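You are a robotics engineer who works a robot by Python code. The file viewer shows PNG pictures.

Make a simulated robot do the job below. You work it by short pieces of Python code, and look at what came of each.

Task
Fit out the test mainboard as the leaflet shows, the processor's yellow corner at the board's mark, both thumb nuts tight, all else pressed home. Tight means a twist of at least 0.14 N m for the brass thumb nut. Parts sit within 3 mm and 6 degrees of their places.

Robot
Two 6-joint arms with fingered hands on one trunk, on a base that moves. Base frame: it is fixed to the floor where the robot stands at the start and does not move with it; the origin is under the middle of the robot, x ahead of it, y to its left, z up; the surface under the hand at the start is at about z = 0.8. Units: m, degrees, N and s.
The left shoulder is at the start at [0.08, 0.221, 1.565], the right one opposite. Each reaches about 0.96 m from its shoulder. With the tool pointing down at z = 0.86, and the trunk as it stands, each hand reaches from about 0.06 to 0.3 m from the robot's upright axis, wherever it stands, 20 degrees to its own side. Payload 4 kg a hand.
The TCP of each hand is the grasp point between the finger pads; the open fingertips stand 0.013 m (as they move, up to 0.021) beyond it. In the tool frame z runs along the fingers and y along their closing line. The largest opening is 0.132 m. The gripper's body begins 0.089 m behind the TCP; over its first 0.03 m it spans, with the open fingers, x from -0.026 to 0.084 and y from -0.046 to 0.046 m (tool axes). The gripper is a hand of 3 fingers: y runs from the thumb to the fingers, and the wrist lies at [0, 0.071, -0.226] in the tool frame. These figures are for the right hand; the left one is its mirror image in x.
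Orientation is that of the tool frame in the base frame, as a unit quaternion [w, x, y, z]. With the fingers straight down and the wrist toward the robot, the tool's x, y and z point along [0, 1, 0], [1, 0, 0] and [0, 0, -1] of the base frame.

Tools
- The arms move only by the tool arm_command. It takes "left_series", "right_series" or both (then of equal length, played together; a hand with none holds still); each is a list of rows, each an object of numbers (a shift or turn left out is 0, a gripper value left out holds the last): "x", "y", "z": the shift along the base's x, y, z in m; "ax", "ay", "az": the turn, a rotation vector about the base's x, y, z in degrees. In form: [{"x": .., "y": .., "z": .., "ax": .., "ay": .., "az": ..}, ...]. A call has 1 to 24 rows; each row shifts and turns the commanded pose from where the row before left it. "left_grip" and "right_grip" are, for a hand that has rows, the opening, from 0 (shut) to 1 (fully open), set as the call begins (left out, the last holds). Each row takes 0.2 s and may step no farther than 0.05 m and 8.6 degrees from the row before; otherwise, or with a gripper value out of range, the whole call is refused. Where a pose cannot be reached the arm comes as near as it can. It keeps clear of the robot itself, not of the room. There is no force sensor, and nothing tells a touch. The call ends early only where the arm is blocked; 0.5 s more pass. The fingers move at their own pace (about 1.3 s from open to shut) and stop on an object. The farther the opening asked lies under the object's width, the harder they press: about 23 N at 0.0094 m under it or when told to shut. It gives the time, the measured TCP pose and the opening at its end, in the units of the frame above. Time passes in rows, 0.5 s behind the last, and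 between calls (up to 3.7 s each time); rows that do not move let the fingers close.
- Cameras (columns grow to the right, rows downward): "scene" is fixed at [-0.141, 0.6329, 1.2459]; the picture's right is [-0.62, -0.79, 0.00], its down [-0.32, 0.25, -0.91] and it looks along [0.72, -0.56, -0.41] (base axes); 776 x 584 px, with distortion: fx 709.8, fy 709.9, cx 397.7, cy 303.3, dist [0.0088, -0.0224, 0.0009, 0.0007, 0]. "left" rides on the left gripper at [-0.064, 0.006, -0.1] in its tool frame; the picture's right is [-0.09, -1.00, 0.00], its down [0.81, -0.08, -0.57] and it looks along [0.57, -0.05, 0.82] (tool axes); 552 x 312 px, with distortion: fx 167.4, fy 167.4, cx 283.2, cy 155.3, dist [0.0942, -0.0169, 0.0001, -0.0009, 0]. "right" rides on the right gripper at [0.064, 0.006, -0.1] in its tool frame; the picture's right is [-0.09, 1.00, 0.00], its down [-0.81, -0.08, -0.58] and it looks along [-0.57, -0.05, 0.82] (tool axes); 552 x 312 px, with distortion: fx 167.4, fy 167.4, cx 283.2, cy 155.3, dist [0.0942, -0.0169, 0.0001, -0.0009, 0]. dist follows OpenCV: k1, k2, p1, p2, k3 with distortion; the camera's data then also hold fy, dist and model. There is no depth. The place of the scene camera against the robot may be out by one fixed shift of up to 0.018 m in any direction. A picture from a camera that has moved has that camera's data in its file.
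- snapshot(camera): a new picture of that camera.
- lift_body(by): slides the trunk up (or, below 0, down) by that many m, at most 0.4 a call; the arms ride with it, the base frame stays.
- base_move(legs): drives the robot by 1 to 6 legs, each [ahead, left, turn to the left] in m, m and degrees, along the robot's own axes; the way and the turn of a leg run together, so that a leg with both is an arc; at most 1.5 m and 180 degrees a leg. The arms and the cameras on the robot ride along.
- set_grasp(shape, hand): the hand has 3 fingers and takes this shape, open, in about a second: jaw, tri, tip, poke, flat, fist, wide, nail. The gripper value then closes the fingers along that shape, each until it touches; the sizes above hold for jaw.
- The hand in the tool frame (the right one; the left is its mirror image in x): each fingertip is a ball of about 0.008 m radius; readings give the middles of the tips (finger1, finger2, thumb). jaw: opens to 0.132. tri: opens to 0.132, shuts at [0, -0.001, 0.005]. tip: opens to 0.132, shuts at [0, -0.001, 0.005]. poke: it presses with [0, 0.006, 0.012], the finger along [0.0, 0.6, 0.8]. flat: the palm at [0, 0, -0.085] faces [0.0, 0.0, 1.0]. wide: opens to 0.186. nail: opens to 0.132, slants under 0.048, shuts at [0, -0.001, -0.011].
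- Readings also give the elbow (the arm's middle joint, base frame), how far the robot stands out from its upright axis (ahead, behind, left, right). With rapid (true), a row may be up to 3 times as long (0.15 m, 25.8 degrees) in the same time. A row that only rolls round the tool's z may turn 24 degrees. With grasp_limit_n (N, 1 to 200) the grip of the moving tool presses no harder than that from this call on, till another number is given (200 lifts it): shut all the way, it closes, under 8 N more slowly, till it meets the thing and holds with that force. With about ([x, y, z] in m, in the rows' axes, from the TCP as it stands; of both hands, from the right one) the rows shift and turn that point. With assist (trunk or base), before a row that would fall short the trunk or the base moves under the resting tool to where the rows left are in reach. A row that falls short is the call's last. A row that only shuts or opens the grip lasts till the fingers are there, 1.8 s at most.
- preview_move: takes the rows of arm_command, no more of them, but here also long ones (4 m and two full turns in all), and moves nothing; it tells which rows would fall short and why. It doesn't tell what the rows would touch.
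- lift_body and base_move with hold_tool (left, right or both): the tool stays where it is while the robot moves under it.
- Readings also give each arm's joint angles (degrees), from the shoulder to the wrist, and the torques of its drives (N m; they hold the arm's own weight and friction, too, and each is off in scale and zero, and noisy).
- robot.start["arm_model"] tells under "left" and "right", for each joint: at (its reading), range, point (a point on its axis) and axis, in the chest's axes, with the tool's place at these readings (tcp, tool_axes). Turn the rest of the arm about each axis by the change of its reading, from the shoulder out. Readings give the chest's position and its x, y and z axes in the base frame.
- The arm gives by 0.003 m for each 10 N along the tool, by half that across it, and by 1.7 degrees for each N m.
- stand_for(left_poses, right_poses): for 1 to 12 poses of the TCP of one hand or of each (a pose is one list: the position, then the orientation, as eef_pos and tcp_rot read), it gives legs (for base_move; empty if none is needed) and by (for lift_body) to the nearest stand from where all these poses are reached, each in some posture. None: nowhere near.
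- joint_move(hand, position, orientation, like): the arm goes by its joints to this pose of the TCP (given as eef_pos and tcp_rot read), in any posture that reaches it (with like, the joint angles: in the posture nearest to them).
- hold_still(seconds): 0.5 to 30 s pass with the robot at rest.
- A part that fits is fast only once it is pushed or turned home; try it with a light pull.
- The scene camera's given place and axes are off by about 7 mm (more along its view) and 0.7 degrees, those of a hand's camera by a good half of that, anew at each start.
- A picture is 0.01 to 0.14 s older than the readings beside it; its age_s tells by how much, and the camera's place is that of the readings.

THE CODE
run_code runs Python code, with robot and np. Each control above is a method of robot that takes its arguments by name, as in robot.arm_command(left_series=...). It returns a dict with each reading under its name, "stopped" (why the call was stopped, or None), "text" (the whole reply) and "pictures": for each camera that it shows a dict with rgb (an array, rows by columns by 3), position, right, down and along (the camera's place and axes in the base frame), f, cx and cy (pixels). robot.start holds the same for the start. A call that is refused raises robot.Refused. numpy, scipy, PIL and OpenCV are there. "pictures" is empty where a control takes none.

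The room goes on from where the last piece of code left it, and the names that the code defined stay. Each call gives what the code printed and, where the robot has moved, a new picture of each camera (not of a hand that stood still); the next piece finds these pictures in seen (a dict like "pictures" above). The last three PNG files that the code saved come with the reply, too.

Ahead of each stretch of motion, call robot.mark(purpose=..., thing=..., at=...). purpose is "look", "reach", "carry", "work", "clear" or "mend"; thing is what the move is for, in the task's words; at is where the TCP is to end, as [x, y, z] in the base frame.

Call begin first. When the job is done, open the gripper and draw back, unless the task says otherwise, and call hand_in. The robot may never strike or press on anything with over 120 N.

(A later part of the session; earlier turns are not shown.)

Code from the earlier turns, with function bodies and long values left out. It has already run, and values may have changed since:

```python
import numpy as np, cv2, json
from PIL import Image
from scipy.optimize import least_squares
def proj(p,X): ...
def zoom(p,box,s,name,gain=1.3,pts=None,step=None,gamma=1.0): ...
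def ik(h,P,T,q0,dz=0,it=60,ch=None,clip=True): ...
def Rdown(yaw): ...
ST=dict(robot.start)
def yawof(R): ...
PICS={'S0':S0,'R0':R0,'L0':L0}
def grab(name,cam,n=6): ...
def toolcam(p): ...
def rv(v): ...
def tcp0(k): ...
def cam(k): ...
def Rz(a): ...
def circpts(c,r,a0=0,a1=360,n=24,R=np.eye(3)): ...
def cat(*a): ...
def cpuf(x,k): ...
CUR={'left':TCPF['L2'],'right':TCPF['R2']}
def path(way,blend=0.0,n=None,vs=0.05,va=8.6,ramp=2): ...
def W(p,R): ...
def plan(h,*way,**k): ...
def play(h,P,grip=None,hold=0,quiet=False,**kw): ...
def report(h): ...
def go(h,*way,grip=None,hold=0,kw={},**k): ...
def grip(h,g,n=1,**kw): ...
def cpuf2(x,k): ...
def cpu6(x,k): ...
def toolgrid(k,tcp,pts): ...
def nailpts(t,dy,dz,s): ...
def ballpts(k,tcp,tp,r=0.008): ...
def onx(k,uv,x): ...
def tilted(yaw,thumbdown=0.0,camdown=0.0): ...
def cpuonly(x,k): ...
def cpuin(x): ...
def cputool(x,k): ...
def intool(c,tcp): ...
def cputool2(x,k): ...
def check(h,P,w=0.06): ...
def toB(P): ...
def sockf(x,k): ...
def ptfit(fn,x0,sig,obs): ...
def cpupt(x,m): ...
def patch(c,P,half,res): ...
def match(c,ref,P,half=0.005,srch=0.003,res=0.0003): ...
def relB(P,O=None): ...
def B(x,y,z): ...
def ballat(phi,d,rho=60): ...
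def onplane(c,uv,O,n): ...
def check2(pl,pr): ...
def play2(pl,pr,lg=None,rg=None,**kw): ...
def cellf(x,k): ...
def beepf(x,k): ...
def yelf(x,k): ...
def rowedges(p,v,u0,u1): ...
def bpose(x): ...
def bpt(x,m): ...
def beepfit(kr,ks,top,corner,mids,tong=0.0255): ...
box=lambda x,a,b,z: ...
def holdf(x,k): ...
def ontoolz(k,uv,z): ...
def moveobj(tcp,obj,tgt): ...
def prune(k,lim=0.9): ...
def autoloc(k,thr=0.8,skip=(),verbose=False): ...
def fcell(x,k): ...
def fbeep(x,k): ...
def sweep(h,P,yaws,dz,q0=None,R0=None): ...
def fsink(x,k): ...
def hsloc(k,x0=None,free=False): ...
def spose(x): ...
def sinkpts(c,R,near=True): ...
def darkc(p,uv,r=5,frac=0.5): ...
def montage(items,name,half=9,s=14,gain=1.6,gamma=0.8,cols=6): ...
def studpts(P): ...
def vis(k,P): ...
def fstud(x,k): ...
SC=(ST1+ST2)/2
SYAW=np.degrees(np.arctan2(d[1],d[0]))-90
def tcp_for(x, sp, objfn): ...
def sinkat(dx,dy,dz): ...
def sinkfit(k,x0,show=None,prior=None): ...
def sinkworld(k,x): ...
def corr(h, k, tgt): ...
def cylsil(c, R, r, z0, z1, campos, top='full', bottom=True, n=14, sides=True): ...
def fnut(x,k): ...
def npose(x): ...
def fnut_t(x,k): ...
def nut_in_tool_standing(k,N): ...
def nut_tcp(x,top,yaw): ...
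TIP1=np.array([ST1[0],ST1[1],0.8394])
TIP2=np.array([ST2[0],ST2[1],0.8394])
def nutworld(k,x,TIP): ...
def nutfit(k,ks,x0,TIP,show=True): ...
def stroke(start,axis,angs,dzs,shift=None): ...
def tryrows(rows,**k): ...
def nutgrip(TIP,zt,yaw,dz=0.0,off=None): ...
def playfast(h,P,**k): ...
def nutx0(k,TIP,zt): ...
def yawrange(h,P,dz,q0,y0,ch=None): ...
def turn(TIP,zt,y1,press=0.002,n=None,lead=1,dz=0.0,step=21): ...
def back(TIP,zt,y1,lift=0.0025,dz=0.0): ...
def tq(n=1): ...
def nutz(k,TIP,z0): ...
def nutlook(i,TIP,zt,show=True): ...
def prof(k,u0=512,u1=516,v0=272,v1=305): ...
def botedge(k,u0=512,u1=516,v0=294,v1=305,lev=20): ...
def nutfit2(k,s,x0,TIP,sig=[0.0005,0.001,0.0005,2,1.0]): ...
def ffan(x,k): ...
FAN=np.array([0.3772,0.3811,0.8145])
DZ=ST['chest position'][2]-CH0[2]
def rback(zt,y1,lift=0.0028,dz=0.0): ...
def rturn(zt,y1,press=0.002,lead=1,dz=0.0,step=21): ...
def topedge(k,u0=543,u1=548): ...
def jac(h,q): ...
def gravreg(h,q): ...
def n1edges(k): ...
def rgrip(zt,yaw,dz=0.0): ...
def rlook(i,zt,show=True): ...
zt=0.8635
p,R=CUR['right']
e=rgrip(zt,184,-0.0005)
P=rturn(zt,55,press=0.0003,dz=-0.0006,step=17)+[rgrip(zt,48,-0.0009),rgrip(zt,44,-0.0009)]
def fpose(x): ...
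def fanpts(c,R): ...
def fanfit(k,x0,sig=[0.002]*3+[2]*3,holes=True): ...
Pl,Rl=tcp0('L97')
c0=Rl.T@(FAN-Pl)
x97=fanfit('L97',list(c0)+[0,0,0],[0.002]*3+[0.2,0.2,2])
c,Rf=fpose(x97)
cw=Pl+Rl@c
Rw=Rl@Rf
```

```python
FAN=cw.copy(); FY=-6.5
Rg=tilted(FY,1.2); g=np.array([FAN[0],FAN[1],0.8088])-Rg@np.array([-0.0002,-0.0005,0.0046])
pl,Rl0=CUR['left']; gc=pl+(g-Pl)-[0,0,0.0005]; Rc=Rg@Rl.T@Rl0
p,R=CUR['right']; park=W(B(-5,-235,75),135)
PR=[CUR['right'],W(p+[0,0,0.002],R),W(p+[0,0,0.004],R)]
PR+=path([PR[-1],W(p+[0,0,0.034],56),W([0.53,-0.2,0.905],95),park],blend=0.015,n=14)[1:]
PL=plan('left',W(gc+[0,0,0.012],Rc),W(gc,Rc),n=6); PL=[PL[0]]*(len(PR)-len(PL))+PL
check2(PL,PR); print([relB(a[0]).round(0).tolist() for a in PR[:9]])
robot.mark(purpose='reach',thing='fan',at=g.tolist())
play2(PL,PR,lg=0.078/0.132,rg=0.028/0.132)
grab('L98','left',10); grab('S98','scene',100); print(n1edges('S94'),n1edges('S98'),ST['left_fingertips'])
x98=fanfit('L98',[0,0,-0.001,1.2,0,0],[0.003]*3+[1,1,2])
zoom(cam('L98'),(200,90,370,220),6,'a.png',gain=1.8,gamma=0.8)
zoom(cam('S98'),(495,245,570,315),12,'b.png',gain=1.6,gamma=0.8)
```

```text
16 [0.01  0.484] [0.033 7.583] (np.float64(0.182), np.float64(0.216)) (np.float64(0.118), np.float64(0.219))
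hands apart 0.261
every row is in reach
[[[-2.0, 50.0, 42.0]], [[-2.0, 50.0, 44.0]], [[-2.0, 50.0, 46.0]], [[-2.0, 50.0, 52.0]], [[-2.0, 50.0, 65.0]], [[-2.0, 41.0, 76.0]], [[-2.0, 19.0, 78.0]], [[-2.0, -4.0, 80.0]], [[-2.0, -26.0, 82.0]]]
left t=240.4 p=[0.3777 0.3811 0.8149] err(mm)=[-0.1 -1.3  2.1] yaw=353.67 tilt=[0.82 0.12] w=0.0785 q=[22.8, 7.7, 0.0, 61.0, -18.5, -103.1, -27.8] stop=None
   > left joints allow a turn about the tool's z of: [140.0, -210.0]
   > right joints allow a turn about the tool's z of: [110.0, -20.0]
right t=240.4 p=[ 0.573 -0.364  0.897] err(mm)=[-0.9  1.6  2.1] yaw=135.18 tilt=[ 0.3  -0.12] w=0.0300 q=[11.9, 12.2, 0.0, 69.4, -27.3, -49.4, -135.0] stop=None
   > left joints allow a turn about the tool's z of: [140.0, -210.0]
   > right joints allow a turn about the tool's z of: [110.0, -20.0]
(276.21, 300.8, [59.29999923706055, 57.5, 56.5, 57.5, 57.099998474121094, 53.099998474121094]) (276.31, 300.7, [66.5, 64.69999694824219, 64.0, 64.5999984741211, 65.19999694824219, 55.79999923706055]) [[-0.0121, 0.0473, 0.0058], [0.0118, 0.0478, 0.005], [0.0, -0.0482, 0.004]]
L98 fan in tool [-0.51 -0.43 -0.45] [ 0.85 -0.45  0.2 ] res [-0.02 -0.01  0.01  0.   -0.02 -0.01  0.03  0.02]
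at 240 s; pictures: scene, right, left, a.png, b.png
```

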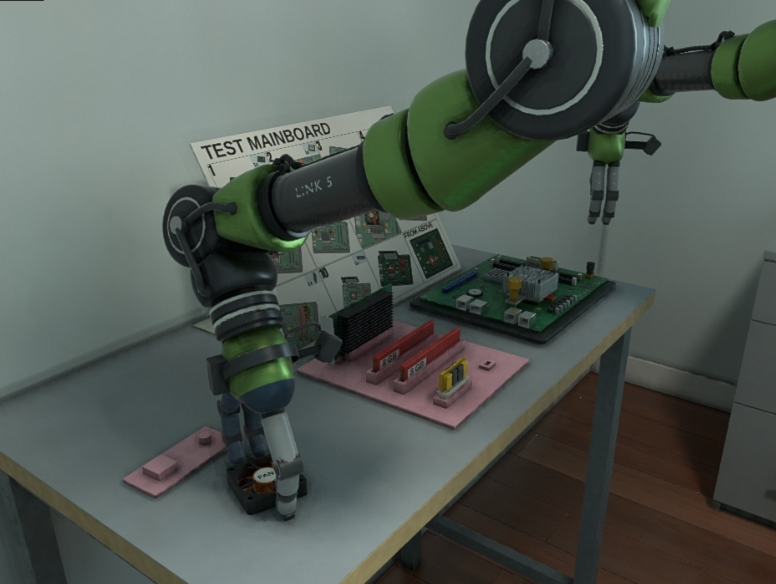

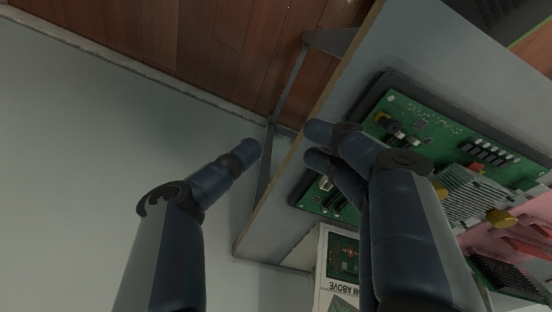

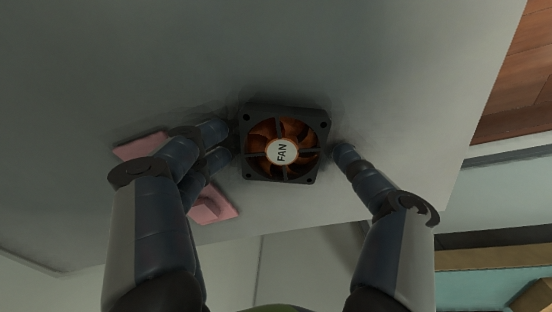

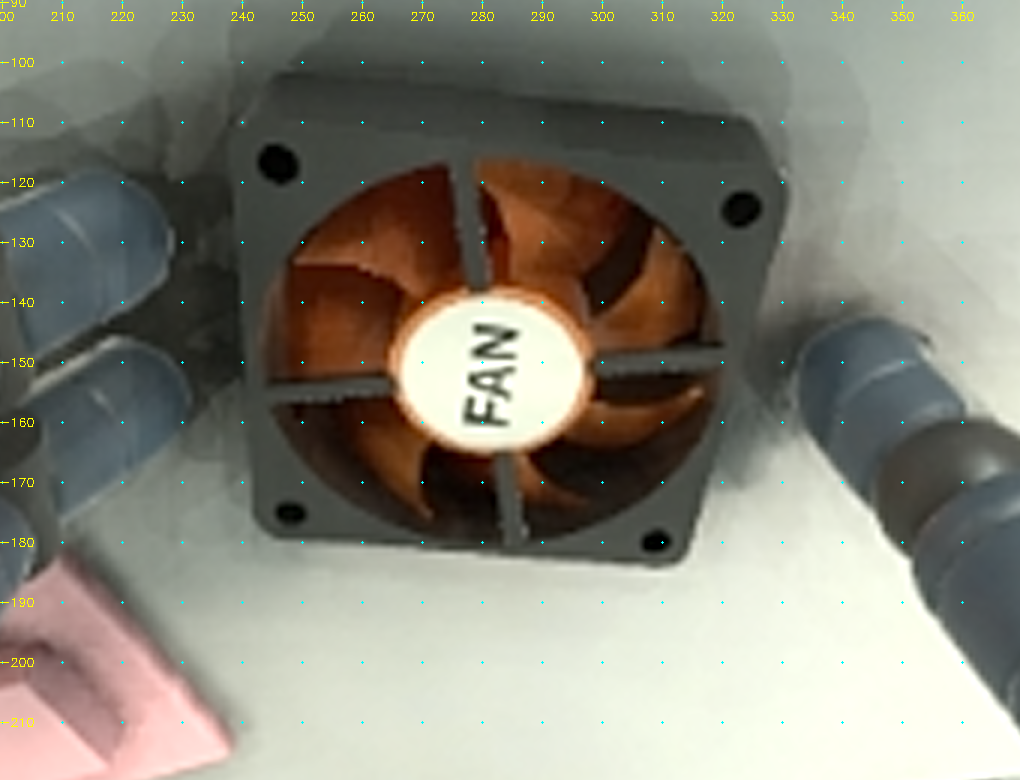

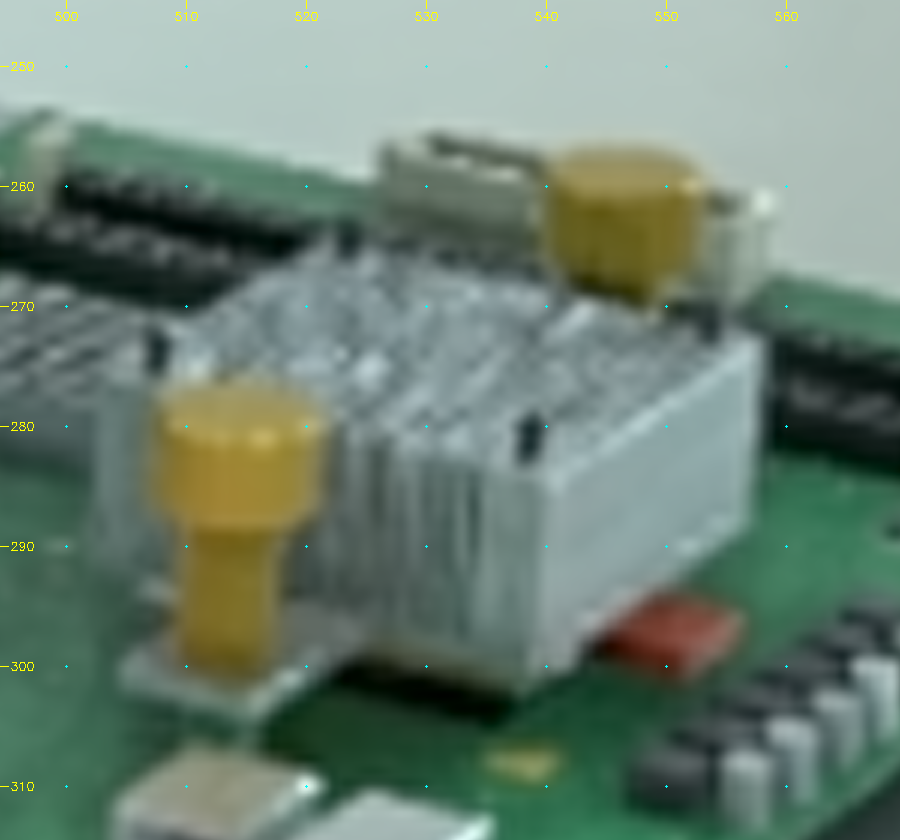

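```python
s=cam('S98')
for T in (TIP1,TIP2): print('px per mm',(proj(s,T+[0,0,0.024])-proj(s,T+[0,0,0.025]))[0], (proj(s,T-[0,0,0.007])-proj(s,T-[0,0,0.006]))[0])
def shift(k0,k1,box):
    u0,v0,u1,v1=box; out=[]
    for ch in ('lum','chroma'):
        def g(k):
            im=PICS[k]['f32']; return im.mean(2) if ch=='lum' else im[...,0]-im[...,2]
        A=g(k0); Bm=g(k1); a=A[v0:v1,u0:u1]
        def res(x):
            M=np.float32([[1,0,-x[0]],[0,1,-x[1]]]); from scipy.ndimage import shift as sh
            b=sh(Bm[v0-4:v1+4,u0-4:u1+4],(-x[1],-x[0]),order=3)[4:-4,4:-4]; return (x[2]*b+x[3]-a).ravel()
        r=least_squares(res,[0,0,1,0],loss='soft_l1'); out.append(r.x[:2].round(2).tolist())
    return out
for a,b in (('S80','S94'),('S94','S98'),('S80','S98')):
    print(a,b,'nut1 head',shift(a,b,(508,278,520,292)),'nut1 all',shift(a,b,(508,274,521,303)),'ref port',shift(a,b,(503,306,535,325)))
for a,b in (('S54','S94'),('S62','S66'),('S66','S70'),('S70','S94')):
    print(a,b,'shank',shift(a,b,(509,295,518,303)))
tiles=[]
for i in (80,94,98):
    zoom(cam('S%d'%i),(500,270,528,306),16,'t.png',gain=1.9,gamma=0.8); tiles.append(np.array(Image.open('t.png')))
Image.fromarray(np.hstack(tiles)).save('t.png')
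```

```text
px per mm [-0.0446  0.6544] [-0.0435  0.6389]
px per mm [-0.0533  0.6155] [-0.052   0.6019]
S80 S94 nut1 head [[0.17, 0.12], [-0.37, 0.08]] nut1 all [[-0.01, 0.24], [-0.21, -0.06]] ref port [[-0.02, 0.16], [-0.21, 0.1]]
S94 S98 nut1 head [[0.0, 0.0], [0.44, -0.1]] nut1 all [[-0.08, 0.0], [0.12, 0.11]] ref port [[-0.01, -0.06], [-0.02, -0.05]]
S80 S98 nut1 head [[0.0, 0.21], [-0.04, 0.02]] nut1 all [[-0.02, 0.09], [-0.03, 0.07]] ref port [[0.0, 0.05], [-0.23, 0.05]]
S54 S94 shank [[0.0, 0.78], [-0.17, 1.78]]
S62 S66 shank [[-0.01, -0.12], [-0.12, 0.29]]
S66 S70 shank [[0.0, -0.0], [-0.03, 0.52]]
S70 S94 shank [[-0.48, 0.34], [-0.11, 0.13]]
at 240 s; pictures: t.png
```

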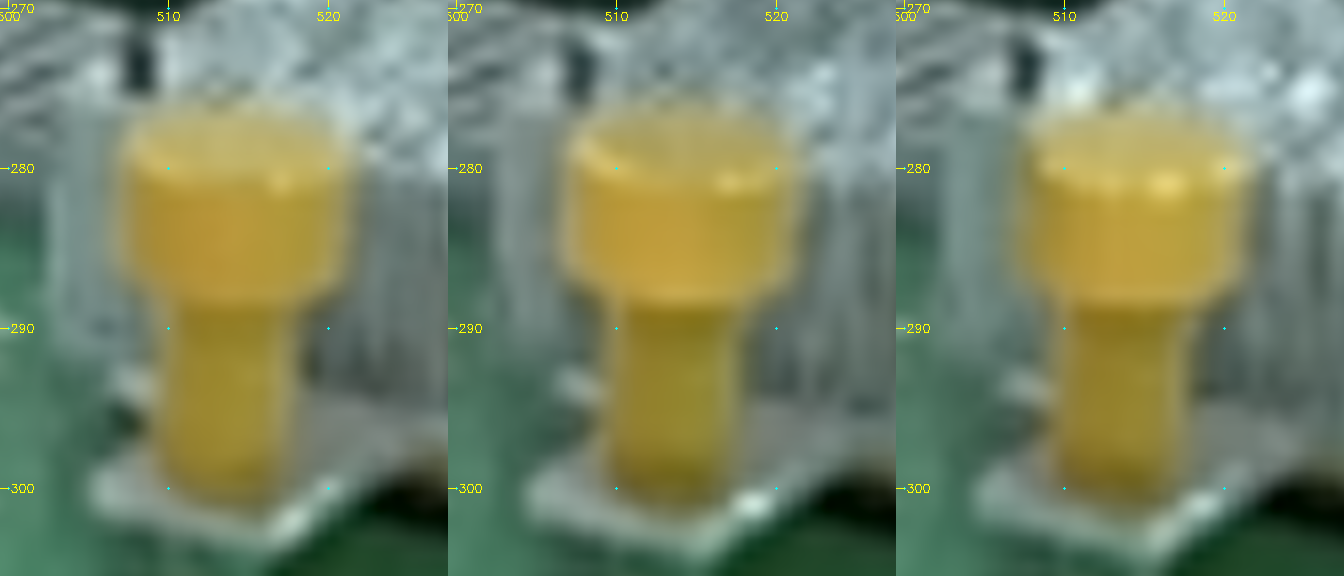

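```python
def headedge(k):
    a=PICS[k]['f32'][284:294,511:517,0].mean(1); g=np.clip(-np.diff(a),0,None); i=np.argmax(g); w=g[i-1:i+2]
    return round(float(284.5+(np.arange(i-1,i+2)*w).sum()/w.sum()),2),a.round(0).tolist()
for k in ('S54','S56','S62','S65','S66','S70','S80','S81','S82','S84','S86','S88','S90','S93','S94','S96','S98'): print(k,headedge(k))
```

```text
S54 (286.98, [54.0, 55.0, 56.0, 50.0, 44.0, 47.0, 51.0, 54.0, 56.0, 55.0])
S56 (287.21, [59.0, 60.0, 61.0, 58.0, 54.0, 53.0, 54.0, 56.0, 58.0, 56.0])
S62 (287.75, [65.0, 66.0, 67.0, 66.0, 57.0, 52.0, 53.0, 54.0, 57.0, 58.0])
S65 (287.94, [59.0, 61.0, 62.0, 62.0, 55.0, 50.0, 50.0, 51.0, 54.0, 55.0])
S66 (288.05, [61.0, 62.0, 63.0, 64.0, 59.0, 53.0, 54.0, 55.0, 58.0, 59.0])
S70 (288.53, [63.0, 64.0, 65.0, 66.0, 65.0, 56.0, 55.0, 55.0, 56.0, 57.0])
S80 (288.49, [75.0, 75.0, 74.0, 73.0, 71.0, 60.0, 57.0, 58.0, 61.0, 62.0])
S81 (288.49, [73.0, 73.0, 73.0, 73.0, 69.0, 58.0, 55.0, 56.0, 59.0, 60.0])
S82 (288.45, [73.0, 73.0, 73.0, 72.0, 69.0, 58.0, 56.0, 56.0, 59.0, 60.0])
S84 (288.49, [73.0, 72.0, 72.0, 71.0, 68.0, 58.0, 55.0, 56.0, 59.0, 60.0])
S86 (288.51, [75.0, 75.0, 74.0, 74.0, 71.0, 57.0, 53.0, 55.0, 58.0, 59.0])
S88 (288.51, [75.0, 75.0, 74.0, 73.0, 70.0, 57.0, 54.0, 56.0, 58.0, 60.0])
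S90 (288.46, [74.0, 74.0, 74.0, 73.0, 70.0, 57.0, 54.0, 56.0, 58.0, 60.0])
S93 (288.56, [78.0, 79.0, 80.0, 80.0, 77.0, 57.0, 51.0, 53.0, 56.0, 57.0])
S94 (288.56, [78.0, 79.0, 80.0, 80.0, 77.0, 57.0, 51.0, 53.0, 55.0, 57.0])
S96 (288.53, [59.0, 58.0, 58.0, 59.0, 59.0, 47.0, 46.0, 49.0, 53.0, 55.0])
S98 (288.61, [77.0, 78.0, 78.0, 78.0, 75.0, 57.0, 52.0, 54.0, 56.0, 58.0])
at 240 s; pictures: none, as the robot has not moved
```

```python
p,R=CUR['left']
go('left',W(p-[0,0,0.0012],R),n=1) if False else None
grip('left',0.3,n=1,grasp_limit_n=10)
grab('L99','left',10); print(ST['left_fingertips'])
x99=fanfit('L99',x98,[0.003]*3+[2,2,2])
zoom(cam('L99'),(200,90,370,220),6,'a.png',gain=1.8,gamma=0.8)
# the heat sink's pins as they stand now
k='R96'; 
def pinfit(obs):
    def pins(x): return [np.array([x[0],x[1],x[3]])+Rz(x[2])@[sx*0.025,sy*0.025,0] for sx,sy in ((1,1),(1,-1),(-1,-1),(-1,1))]
    x=np.array([SC[0],SC[1],SYAW,0.8567])
    for it in range(2):
        U=[(k,i,darkc(cam(k),proj(cam(k),pins(x)[i])[0],4)) for k,idx in obs for i in idx]
        s=least_squares(lambda x: np.r_[np.concatenate([(proj(cam(k),pins(x)[i])[0]-uv)/0.3 for k,i,uv in U]),(x[3]-0.8567)/0.0005],x,x_scale=[1e-3,1e-3,1,1e-3]); x=s.x
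    print(relB(np.array([x[0],x[1],x[3]]),SC),round(x[2],2),(s.fun[:-1]*0.3).round(1)); return x
xp=pinfit([('L80',(0,1,2,3))])
```

```text
left t=241.7 p=[0.3774 0.3812 0.8149] err(mm)=[-0.4 -1.2  2.1] yaw=353.51 tilt=[0.82 0.12] w=0.0556 q=[22.8, 7.7, 0.0, 60.9, -18.6, -103.1, -27.8] stop=None
   > left joints allow a turn about the tool's z of: [140.0, -210.0]
[[-0.0115, 0.0348, 0.005], [0.0114, 0.0353, 0.005], [-0.0005, -0.0381, 0.004]]
L99 fan in tool [-0.64 -1.45 -0.52] [ 1.07 -0.73 -0.6 ] res [-0.06  0.02  0.02 -0.04 -0.04  0.06  0.09 -0.05]
[[-0.38 -0.95 28.77]] 16.08 [ 0.   0.1 -0.  -0.2 -0.1  0.1  0.1 -0. ]
at 242 s; pictures: scene, left, a.png
```

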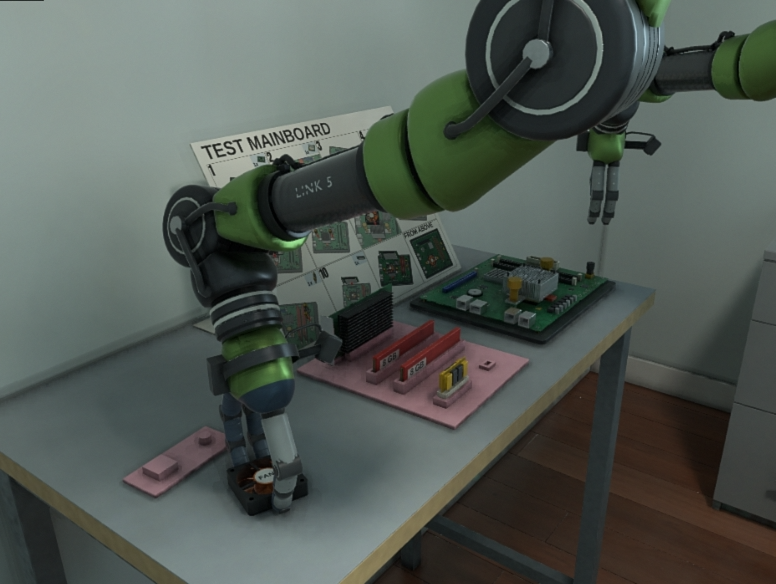

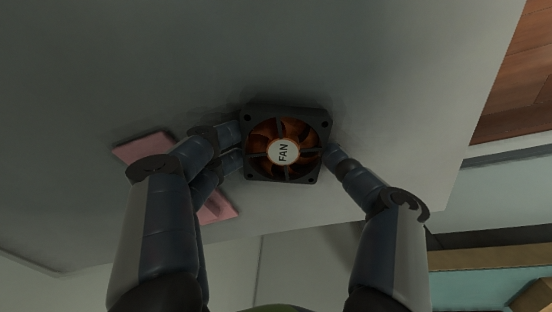

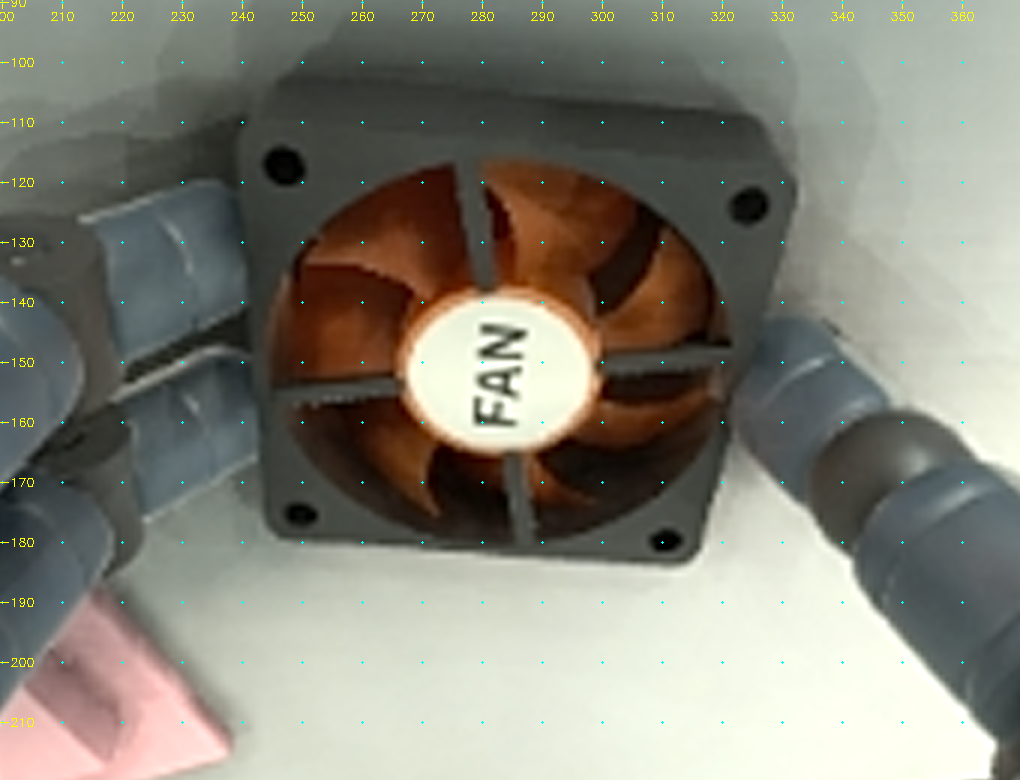

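```python
grab('S100','scene'); grab('L100','left')
zoom(S100,(0,0,776,584),2,'a.png',gain=1.2,step=50)
zoom(L100,(0,0,552,312),3,'b.png',gain=1.3,step=50)
x100=fanfit('L100',x99)
print(ST['text'])
```

```text
L100 fan in tool [-0.63 -1.45 -0.51] [ 1.08 -0.72 -0.6 ] res [-0.06  0.02  0.02 -0.04 -0.05  0.06  0.1  -0.05]
time: 241.7
left_eef_pos: [0.3774, 0.3812, 0.8149]
left_tcp_rot: [0.004, 0.746, 0.666, 0.006]
left_width: 0.0556
left_shape: jaw
left_fingertips: [[-0.0115, 0.0348, 0.005], [0.0114, 0.0353, 0.005], [-0.0005, -0.0381, 0.004]]
left_joint angles: [22.8, 7.7, 0.0, 60.9, -18.6, -103.1, -27.8]
left_joint torques: [0.34, 7.75, 0.2, 4.2, 0.0, 0.22, 0.25]
left_elbow: [0.1616, 0.2554, 1.2024]
right_eef_pos: [0.574, -0.3612, 0.8972]
right_tcp_rot: [0.002, -0.384, 0.923, -0.002]
right_width: 0.03
right_shape: jaw
right_fingertips: [[0.0122, 0.0231, 0.0053], [-0.0125, 0.0224, 0.0057], [-0.0001, -0.0236, 0.0035]]
right_joint angles: [11.7, 12.1, 0.0, 69.6, -27.4, -49.5, -134.9]
right_joint torques: [0.72, 13.32, 0.06, 6.13, -0.29, 0.56, -0.24]
right_elbow: [0.1939, -0.2451, 1.2064]
left joints allow a turn about the tool's z of: [140.0, -210.0]
trunk travel left (down, up): [-0.823, 0.017]
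robot x, y, heading: [-0.0013, -0.0026, -0.2]
stands out: [0.627, 0.29, 0.43, 0.427]
chest position: [0.0032, 0.0008, 1.5684]
chest axes: [[1.0, 0.0, -0.0019], [0.0, 1.0, 0.0], [0.0019, 0.0, 1.0]]
at 242 s; pictures: a.png, b.png
```

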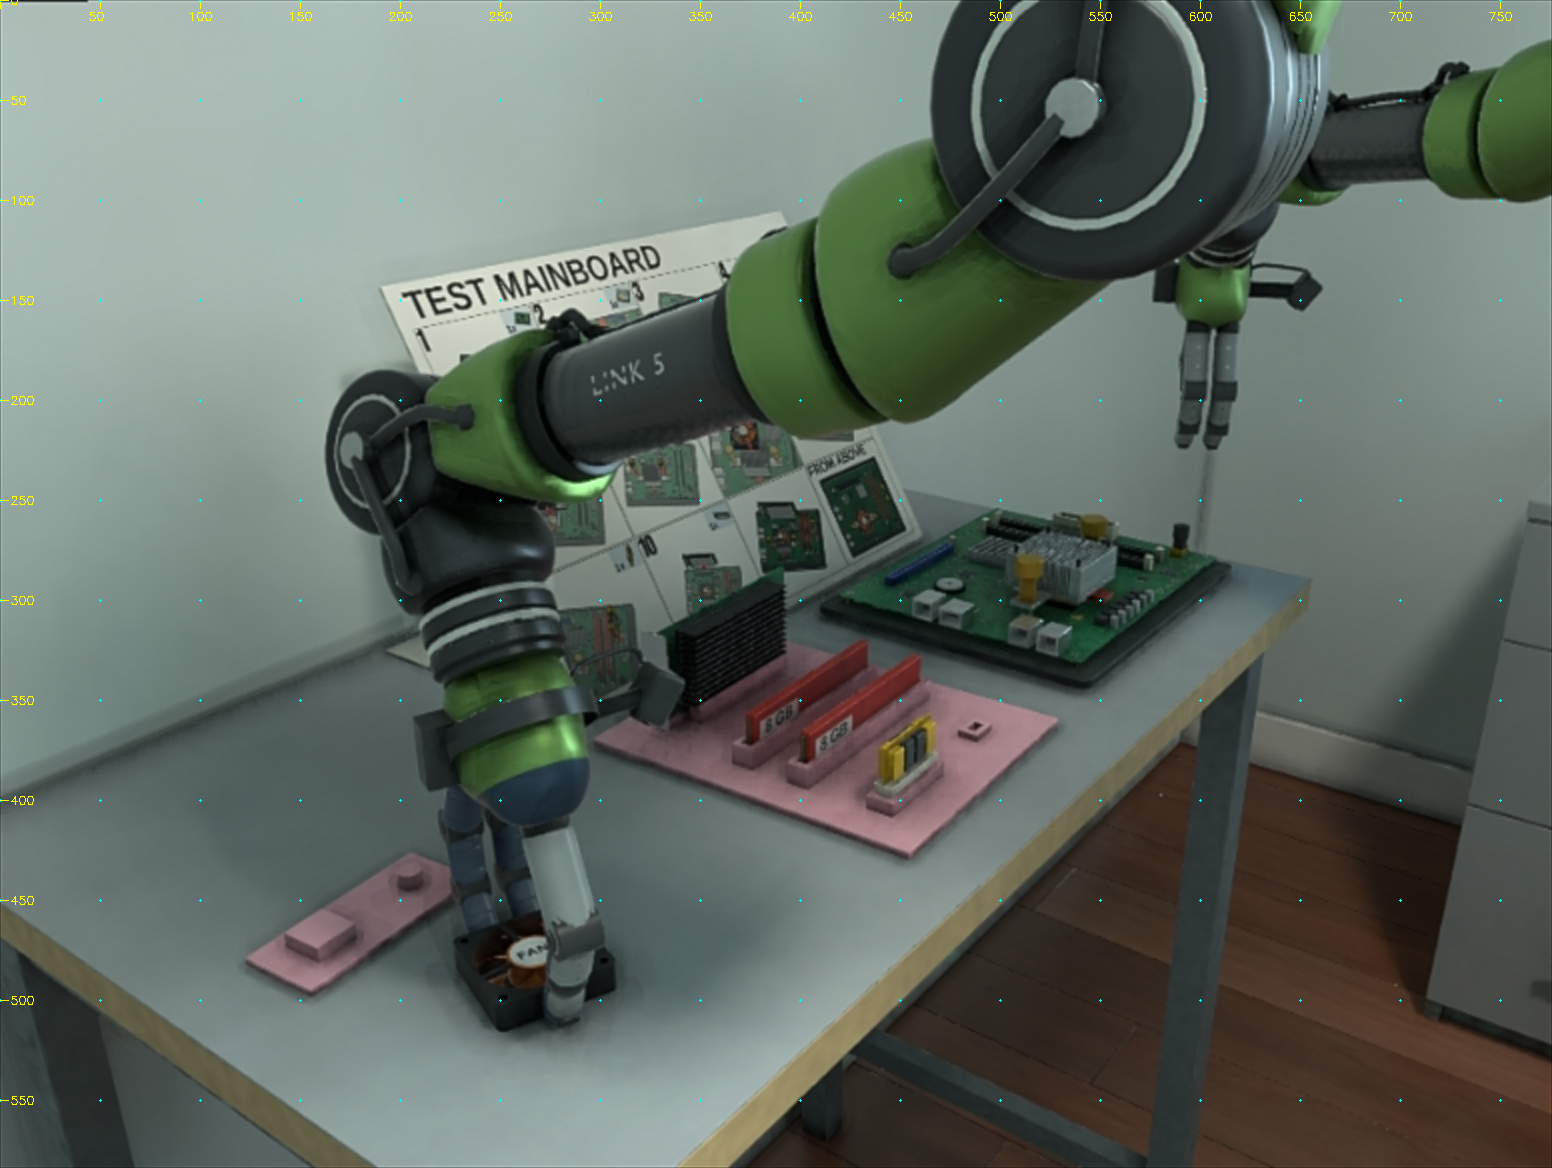

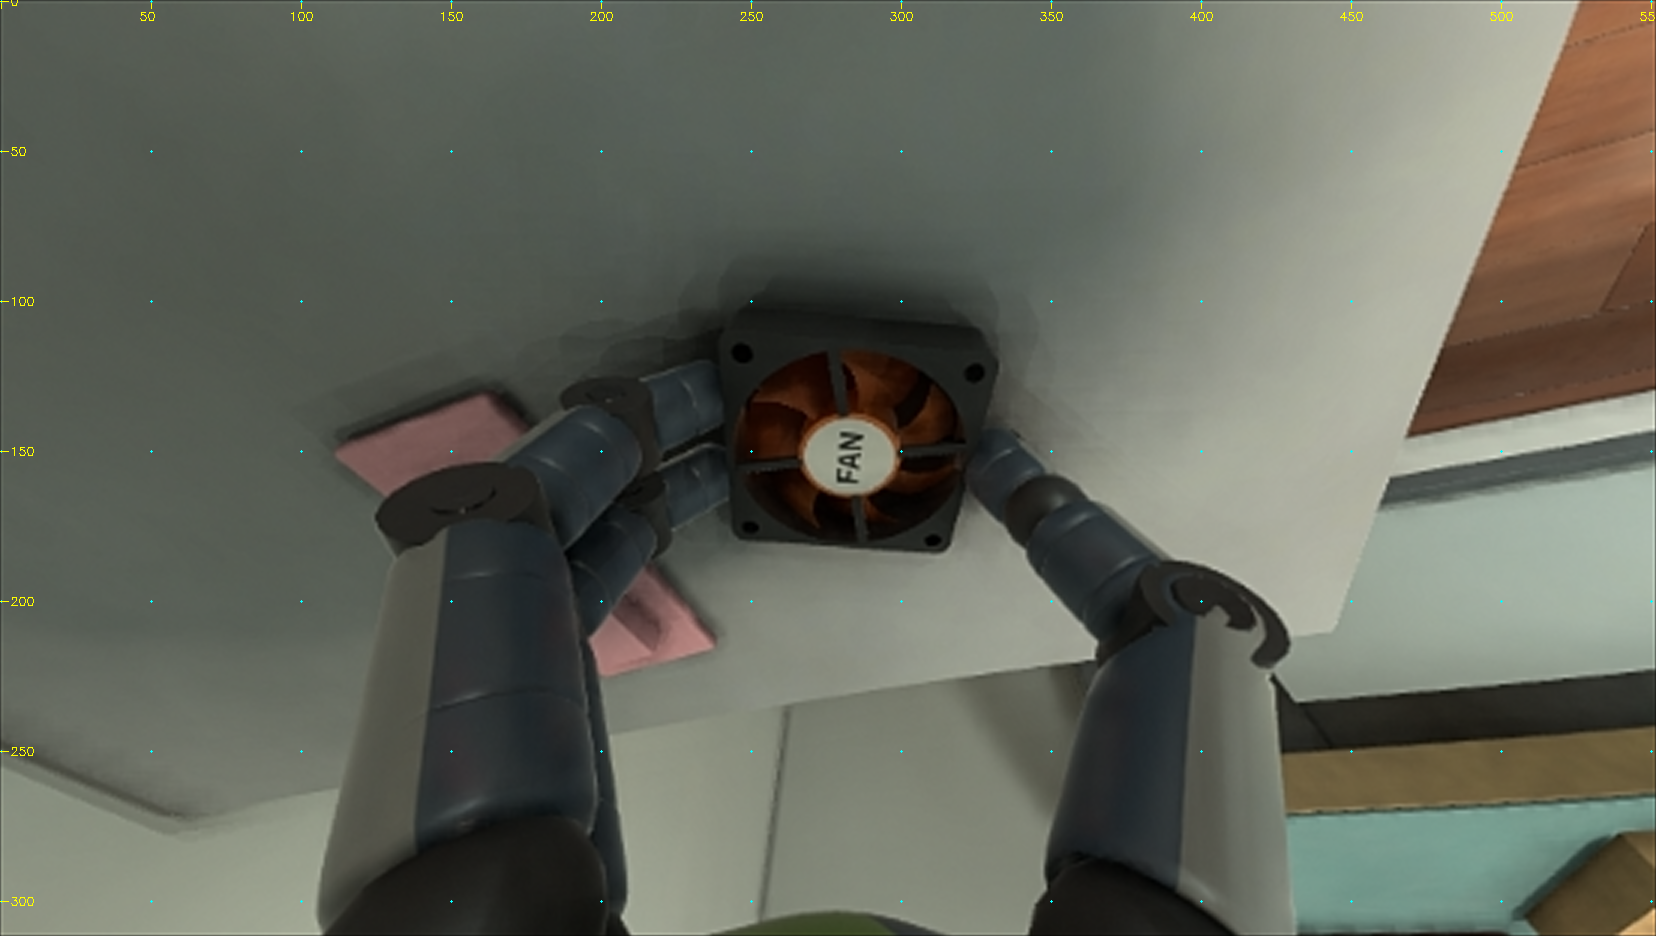

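```python
q0=np.array(ST['left_joint angles'],float)
pts=[(0.378,0.382,0.83),(0.39,0.36,0.85),(0.41,0.28,0.875),(0.43,0.2,0.885),(0.46,0.12,0.89),(0.48,0.05,0.89),(0.5,-0.02,0.89),(0.51,-0.08,0.895),(0.5155,-0.138,0.895),(0.5155,-0.138,0.868)]
for yaw in (0,15,30,45,60):
  print('yaw',yaw)
  for P in pts:
    s=''
    for dz in (0.015,0.003,-0.02,-0.04,-0.06,-0.08,-0.1,-0.12,-0.14):
        q,e=ik('left',P,Rdown(yaw),q0,dz,it=80,clip=False)
        s+=' %4.0f/%3.0f'%(q[5],q[3]) if e<1e-3 else '     --- '
    print(P,s)
```

```text
yaw 0
(0.378, 0.382, 0.83)  -105/ 59 -108/ 63 -112/ 69 -116/ 74 -119/ 78 -123/ 83 -126/ 87 -129/ 90 -132/ 94
(0.39, 0.36, 0.85)  -110/ 64 -112/ 68 -117/ 73 -120/ 78 -124/ 82 -127/ 86 -130/ 90 -133/ 93 -137/ 96
(0.41, 0.28, 0.875)  -117/ 71 -119/ 74 -123/ 79 -127/ 83 -130/ 87 -134/ 91 -137/ 94 -140/ 97 -143/100
(0.43, 0.2, 0.885)  -118/ 70 -121/ 73 -125/ 78 -128/ 82 -132/ 86 -135/ 89 -139/ 93 -142/ 96 -145/ 99
(0.46, 0.12, 0.89)  -116/ 61 -118/ 65 -123/ 70 -126/ 74 -130/ 78 -133/ 82 -136/ 85 -140/ 88 -143/ 91
(0.48, 0.05, 0.89)  -111/ 49 -113/ 53 -118/ 60 -122/ 64 -125/ 69 -129/ 73 -132/ 76 -135/ 80 -138/ 83
(0.5, -0.02, 0.89)   -98/ 23 -104/ 32 -110/ 43 -115/ 49 -119/ 55 -122/ 60 -126/ 64 -129/ 68 -132/ 71
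(0.51, -0.08, 0.895)      ---      ---      ---  -106/ 31 -112/ 40 -116/ 47 -120/ 52 -124/ 56 -127/ 60
(0.5155, -0.138, 0.895)      ---      ---      ---      ---      ---  -103/ 18 -110/ 32 -115/ 40 -119/ 45
(0.5155, -0.138, 0.868)      ---      ---      ---      ---      ---      ---      ---  -108/ 29 -114/ 37
yaw 15
(0.378, 0.382, 0.83)  -107/ 58 -110/ 61 -115/ 68 -118/ 73 -122/ 77 -125/ 82 -129/ 86 -132/ 89 -136/ 93
(0.39, 0.36, 0.85)  -112/ 63 -114/ 67 -119/ 72 -122/ 77 -126/ 81 -129/ 85 -133/ 89 -136/ 92 -139/ 96
(0.41, 0.28, 0.875)  -117/ 71 -119/ 74 -124/ 79 -127/ 83 -131/ 87 -134/ 90 -137/ 94 -141/ 97 -144/100
(0.43, 0.2, 0.885)  -117/ 71 -119/ 73 -123/ 79 -127/ 83 -130/ 86 -134/ 90 -137/ 93 -140/ 96 -143/ 99
(0.46, 0.12, 0.89)  -114/ 63 -116/ 66 -120/ 71 -123/ 76 -127/ 80 -130/ 83 -133/ 87 -136/ 90 -139/ 93
(0.48, 0.05, 0.89)  -108/ 52 -110/ 56 -115/ 62 -118/ 67 -121/ 71 -125/ 75 -128/ 78 -131/ 82 -134/ 85
(0.5, -0.02, 0.89)   -98/ 32 -102/ 38 -107/ 47 -111/ 53 -115/ 58 -118/ 63 -121/ 67 -124/ 70 -127/ 74
(0.51, -0.08, 0.895)      ---      ---   -98/ 29 -104/ 39 -109/ 46 -112/ 51 -116/ 56 -119/ 60 -122/ 64
(0.5155, -0.138, 0.895)      ---      ---      ---      ---   -95/ 19 -103/ 33 -108/ 40 -111/ 46 -115/ 51
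(0.5155, -0.138, 0.868)      ---      ---      ---      ---      ---      ---  -101/ 29 -106/ 38 -110/ 44
yaw 30
(0.378, 0.382, 0.83)  -108/ 57 -111/ 61 -115/ 68 -119/ 73 -123/ 77 -126/ 81 -130/ 85 -133/ 89 -136/ 92
(0.39, 0.36, 0.85)  -112/ 63 -114/ 67 -119/ 72 -123/ 77 -126/ 81 -130/ 85 -133/ 89 -136/ 92 -140/ 95
(0.41, 0.28, 0.875)  -116/ 72 -118/ 74 -122/ 80 -125/ 84 -129/ 87 -132/ 91 -135/ 94 -139/ 98 -142/101
(0.43, 0.2, 0.885)  -114/ 72 -116/ 75 -120/ 80 -123/ 84 -127/ 88 -130/ 91 -133/ 94 -136/ 97 -139/100
(0.46, 0.12, 0.89)  -110/ 65 -112/ 68 -115/ 74 -119/ 78 -122/ 82 -125/ 85 -128/ 89 -130/ 92 -133/ 94
(0.48, 0.05, 0.89)  -103/ 56 -106/ 59 -110/ 65 -113/ 70 -116/ 74 -119/ 78 -122/ 81 -125/ 84 -127/ 87
(0.5, -0.02, 0.89)   -95/ 40  -98/ 45 -102/ 52 -106/ 58 -109/ 62 -112/ 67 -115/ 71 -118/ 74 -121/ 77
(0.51, -0.08, 0.895)      ---   -89/ 26  -96/ 39 -100/ 46 -104/ 52 -107/ 57 -110/ 61 -113/ 65 -115/ 68
(0.5155, -0.138, 0.895)      ---      ---      ---   -89/ 23  -95/ 35  -99/ 42 -103/ 48 -106/ 53 -109/ 57
(0.5155, -0.138, 0.868)      ---      ---      ---      ---   -82/  7  -93/ 32  -98/ 40 -102/ 46 -105/ 51
yaw 45
(0.378, 0.382, 0.83)  -107/ 58 -110/ 62 -114/ 68 -118/ 73 -122/ 78 -125/ 82 -128/ 86 -132/ 89 -135/ 93
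(0.39, 0.36, 0.85)  -111/ 64 -113/ 67 -117/ 73 -121/ 78 -124/ 82 -128/ 86 -131/ 89 -134/ 93 -137/ 96
(0.41, 0.28, 0.875)  -113/ 73 -115/ 76 -119/ 81 -122/ 85 -125/ 89 -128/ 92 -131/ 96 -134/ 99 -137/102
(0.43, 0.2, 0.885)  -110/ 74 -112/ 77 -115/ 82 -118/ 86 -121/ 90 -124/ 93 -127/ 96 -130/ 99 -133/102
(0.46, 0.12, 0.89)  -104/ 69 -106/ 71 -110/ 77 -112/ 81 -115/ 84 -118/ 88 -121/ 91 -123/ 94 -126/ 97
(0.48, 0.05, 0.89)   -98/ 60 -100/ 64 -103/ 69 -106/ 73 -109/ 77 -112/ 81 -115/ 84 -117/ 88 -120/ 90
(0.5, -0.02, 0.89)   -90/ 47  -92/ 51  -96/ 58 -100/ 63 -103/ 67 -105/ 71 -108/ 75 -111/ 78 -113/ 81
(0.51, -0.08, 0.895)   -82/ 32  -85/ 38  -90/ 47  -94/ 53  -97/ 58 -100/ 62 -103/ 66 -105/ 70 -108/ 73
(0.5155, -0.138, 0.895)      ---      ---   -80/ 26  -86/ 37  -90/ 45  -93/ 50  -96/ 55  -99/ 59 -102/ 63
(0.5155, -0.138, 0.868)      ---      ---      ---   -77/ 19  -84/ 34  -89/ 42  -92/ 48  -95/ 54  -98/ 58
yaw 60
(0.378, 0.382, 0.83)  -105/ 59 -107/ 63 -112/ 69 -115/ 74 -119/ 79 -122/ 83 -125/ 87 -128/ 91 -131/ 94
(0.39, 0.36, 0.85)  -108/ 66 -110/ 69 -114/ 75 -117/ 79 -121/ 83 -124/ 87 -127/ 91 -130/ 94 -133/ 97
(0.41, 0.28, 0.875)  -108/ 75 -110/ 78 -114/ 83 -117/ 87 -120/ 91 -123/ 94 -125/ 98 -128/101 -131/104
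(0.43, 0.2, 0.885)  -104/ 77 -105/ 80 -109/ 84 -112/ 88 -115/ 92 -117/ 95 -120/ 99 -123/102 -125/105
(0.46, 0.12, 0.89)   -97/ 72  -99/ 75 -102/ 80 -105/ 84 -108/ 87 -110/ 91 -113/ 94 -115/ 97 -118/100
(0.48, 0.05, 0.89)   -91/ 65  -92/ 68  -96/ 73  -99/ 77 -101/ 81 -104/ 85 -106/ 88 -109/ 91 -111/ 94
(0.5, -0.02, 0.89)   -83/ 53  -85/ 57  -89/ 63  -92/ 68  -95/ 72  -97/ 76 -100/ 79 -102/ 82 -105/ 85
(0.51, -0.08, 0.895)   -77/ 42  -79/ 46  -83/ 54  -86/ 59  -89/ 64  -92/ 68  -95/ 71  -97/ 75 -100/ 78
(0.5155, -0.138, 0.895)      ---   -70/ 27  -76/ 39  -80/ 47  -83/ 52  -86/ 57  -89/ 62  -92/ 65  -94/ 69
(0.5155, -0.138, 0.868)      ---      ---   -68/ 24  -74/ 36  -78/ 44  -82/ 50  -85/ 56  -88/ 60  -91/ 64
at 242 s; pictures: none, as the robot has not moved
```

```python
p0,R0=CUR['left']
way=[W(p0+[0.001,-0.002,0.018],tilted(354,2.5)),W((0.41,0.28,0.878),tilted(10,10)),W((0.455,0.12,0.897),tilted(24,8)),W((0.505,-0.06,0.897),tilted(30,5))]
PL=plan('left',*way,blend=0.03,vs=0.04)
check('left',PL)
q=np.array(ST['left_joint angles'],float)
for p,R in PL:
    q,e=ik('left',p,R,q,DZ,clip=False); print(p.round(3),round(yawof(R)),q.round(0),'%.4f'%e)
qq=q.copy()
for dz in (-0.04,-0.08,-0.122):
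    qq,e=ik('left',*PL[-1],qq,dz,clip=False); qr,e2=ik('right',*CUR['right'],ST['right_joint angles'],dz,clip=False); print(dz,qq.round(0),e,qr.round(0),e2)
for z in (0.897,0.885,0.868):
    qq,e=ik('left',(SC[0],SC[1],z),tilted(15.5,1),qq,-0.122,clip=False); print(z,qq.round(0),e)
```

```text
rows 15 max [0.037 5.754] leaf (np.float64(0.128), np.float64(0.22))
every row is in reach
[0.378 0.382 0.813] 354 [  23.    8.    0.   60.  -18. -102.  -28.] 0.0000
[0.379 0.38  0.825] 354 [  23.    7.    0.   64.  -18. -104.  -28.] 0.0000
[0.385 0.361 0.839] 357 [  21.    4.    0.   70.  -15. -108.  -24.] 0.0000
[0.395 0.329 0.855] 2 [  17.    2.    0.   76.   -9. -111.  -15.] 0.0000
[0.405 0.296 0.87 ] 7 [  12.   -0.    0.   81.   -3. -112.   -5.] 0.0000
[0.415 0.262 0.88 ] 12 [   7.   -1.    0.   84.    2. -113.    5.] 0.0000
[0.425 0.226 0.884] 15 [   2.    1.    0.   83.    7. -114.   14.] 0.0000
[0.435 0.191 0.889] 18 [  -3.    2.    0.   82.   12. -113.   22.] 0.0000
[0.445 0.155 0.893] 21 [  -8.    4.    0.   80.   16. -112.   31.] 0.0000
[0.455 0.119 0.896] 24 [ -12.    7.    0.   77.   19. -110.   38.] 0.0000
[0.465 0.083 0.897] 25 [ -16.   10.    0.   73.   22. -108.   43.] 0.0000
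[0.475 0.048 0.897] 26 [ -20.   14.    0.   68.   24. -105.   48.] 0.0000
[0.485 0.012 0.897] 28 [ -23.   18.    0.   62.   26. -102.   51.] 0.0000
[ 0.495 -0.024  0.897] 29 [-26.  23.   0.  55.  28. -98.  54.] 0.0000
[ 0.502 -0.048  0.897] 30 [-28.  27.   0.  48.  29. -95.  55.] 0.0000
[ 0.505 -0.06   0.897] 30 [-29.  29.   0.  45.  29. -93.  55.] 0.0000
-0.04 [ -29.   26.    0.   57.   30. -102.   60.] 3.2926369060865936e-07 [  12.   12.    0.   77.  -25.  -56. -139.] 1.0223686244648154e-08
-0.08 [ -29.   25.    0.   66.   31. -108.   64.] 2.424978860569272e-08 [  12.   11.    0.   84.  -23.  -62. -142.] 2.0671474034360854e-07
-0.122 [ -29.   24.    0.   73.   32. -114.   68.] 9.556639556897569e-09 [  12.   11.    0.   91.  -22.  -69. -145.] 2.33345449749595e-06
0.897 [ -34.   39.    0.   49.   31. -112.   55.] 5.167268082734441e-06
0.885 [ -34.   39.    0.   46.   31. -110.   54.] 1.1361323036109867e-06
0.868 [ -34.   40.    0.   41.   30. -107.   52.] 6.5206242366636276e-06
at 242 s; pictures: scene
```

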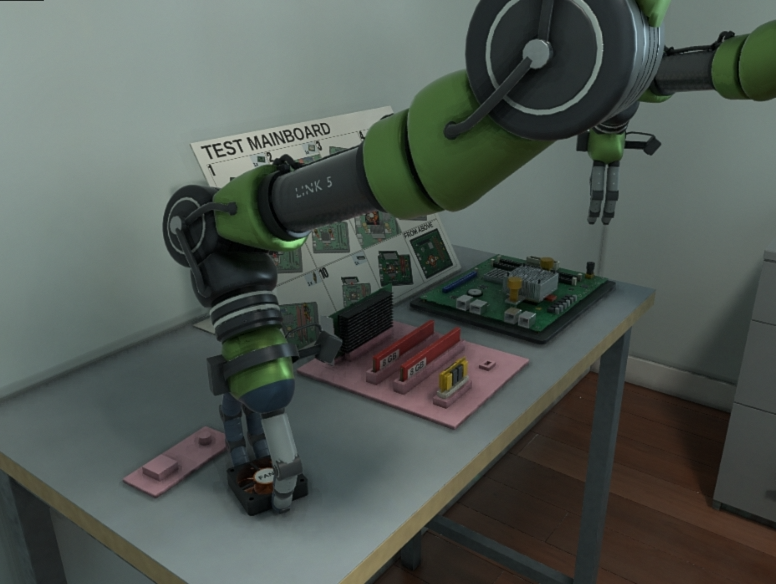

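```python
way=[W(p0+[0.001,-0.002,0.018],tilted(354,2.5)),W((0.415,0.28,0.875),tilted(16,12)),W((0.458,0.12,0.897),tilted(26,11)),W((0.511,-0.105,0.897),tilted(24,8))]
PL=plan('left',*way,blend=0.03,vs=0.04)
check('left',PL)
q=np.array(ST['left_joint angles'],float)
for p,R in PL:
    q,e=ik('left',p,R,q,DZ,clip=False); print(p.round(3),round(yawof(R)),q.round(0),'%.4f'%e)
qq=q.copy()
for dz in (-0.04,-0.08,-0.122):
    qq,e=ik('left',*PL[-1],qq,dz,clip=False); print(dz,qq.round(0),e)
```

```text
rows 16 max [0.038 7.891] leaf (np.float64(0.126), np.float64(0.22))
every row is in reach
[0.378 0.382 0.813] 354 [  23.    8.    0.   60.  -18. -102.  -28.] 0.0000
[0.379 0.38  0.825] 354 [  23.    7.    0.   64.  -18. -104.  -28.] 0.0000
[0.386 0.361 0.839] 358 [  21.    4.    0.   70.  -14. -107.  -23.] 0.0000
[0.397 0.329 0.854] 5 [  17.    2.    0.   76.   -7. -110.  -12.] 0.0000
[0.409 0.296 0.868] 13 [  13.   -1.    0.   82.   -0. -110.   -0.] 0.0000
[0.42  0.261 0.877] 17 [   7.   -1.    0.   84.    5. -111.   10.] 0.0000
[0.43  0.225 0.883] 19 [   2.   -0.    0.   84.    9. -111.   19.] 0.0000
[0.44  0.188 0.888] 22 [  -4.    1.    0.   83.   13. -110.   27.] 0.0000
[0.449 0.152 0.893] 24 [  -8.    3.    0.   81.   16. -109.   34.] 0.0000
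[0.459 0.116 0.896] 26 [ -13.    6.    0.   79.   19. -107.   41.] 0.0000
[0.468 0.079 0.897] 26 [ -17.    9.    0.   75.   20. -106.   45.] 0.0000
[0.476 0.042 0.897] 25 [ -21.   13.    0.   70.   22. -104.   48.] 0.0000
[0.485 0.005 0.897] 25 [ -25.   17.    0.   64.   23. -101.   50.] 0.0000
[ 0.494 -0.031  0.897] 25 [-28.  22.   0.  56.  24. -98.  52.] 0.0000
[ 0.502 -0.068  0.897] 24 [-31.  28.   0.  47.  26. -94.  53.] 0.0000
[ 0.508 -0.093  0.897] 24 [-33.  34.   0.  37.  26. -90.  52.] 0.0000
[ 0.511 -0.105  0.897] 24 [-34.  37.   0.  31.  27. -87.  52.] 0.0000
-0.04 [-34.  32.   0.  48.  27. -98.  57.] 8.17366492989079e-07
-0.08 [ -34.   30.    0.   58.   28. -105.   61.] 9.07537296454717e-08
-0.122 [ -34.   29.    0.   66.   29. -111.   65.] 2.081682856197119e-08
at 242 s; pictures: scene
```

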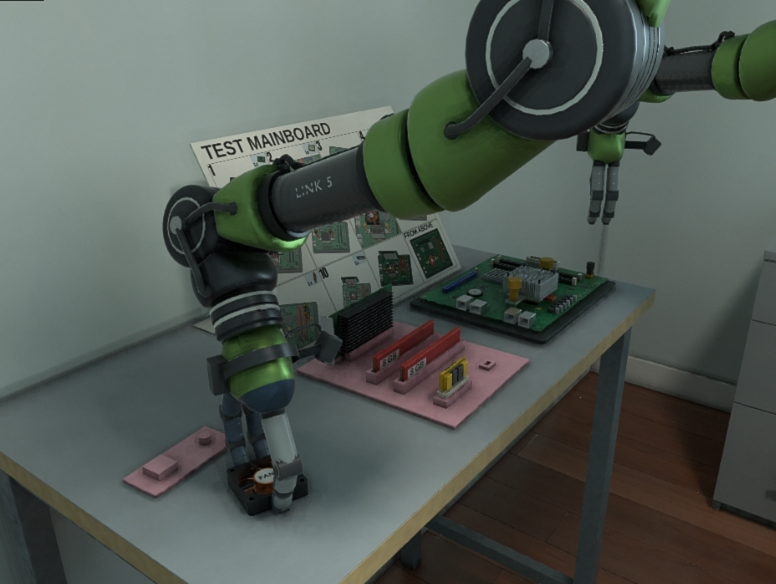

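```python
way[-1]=W((0.509,-0.095,0.899),tilted(24,8))
PL=plan('left',*way,blend=0.03,vs=0.04)
robot.mark(purpose='carry',thing='fan',at=[0.5155,-0.138,0.869])
play('left',PL)
grab('L101','left'); grab('S101','scene'); x101=fanfit('L101',x100)
zoom(L101,(0,0,552,312),3,'b.png',gain=1.3,step=50)
```

```text
left t=246.3 p=[ 0.5088 -0.0976  0.9003] err(mm)=[-0.2 -2.6  1.3] yaw=24.19 tilt=[7.02 3.49] w=0.0549 q=[-33.1, 33.1, 0.0, 39.0, 26.4, -90.7, 53.3] stop=None
   > left joints allow a turn about the tool's z of: [20.0, -110.0]
L101 fan in tool [-0.69 -0.88 -0.46] [ 1.22 -0.49 -0.55] res [ 0.01  0.02 -0.01 -0.03 -0.01  0.03  0.01 -0.02]
at 246 s; pictures: scene, left, b.png
```

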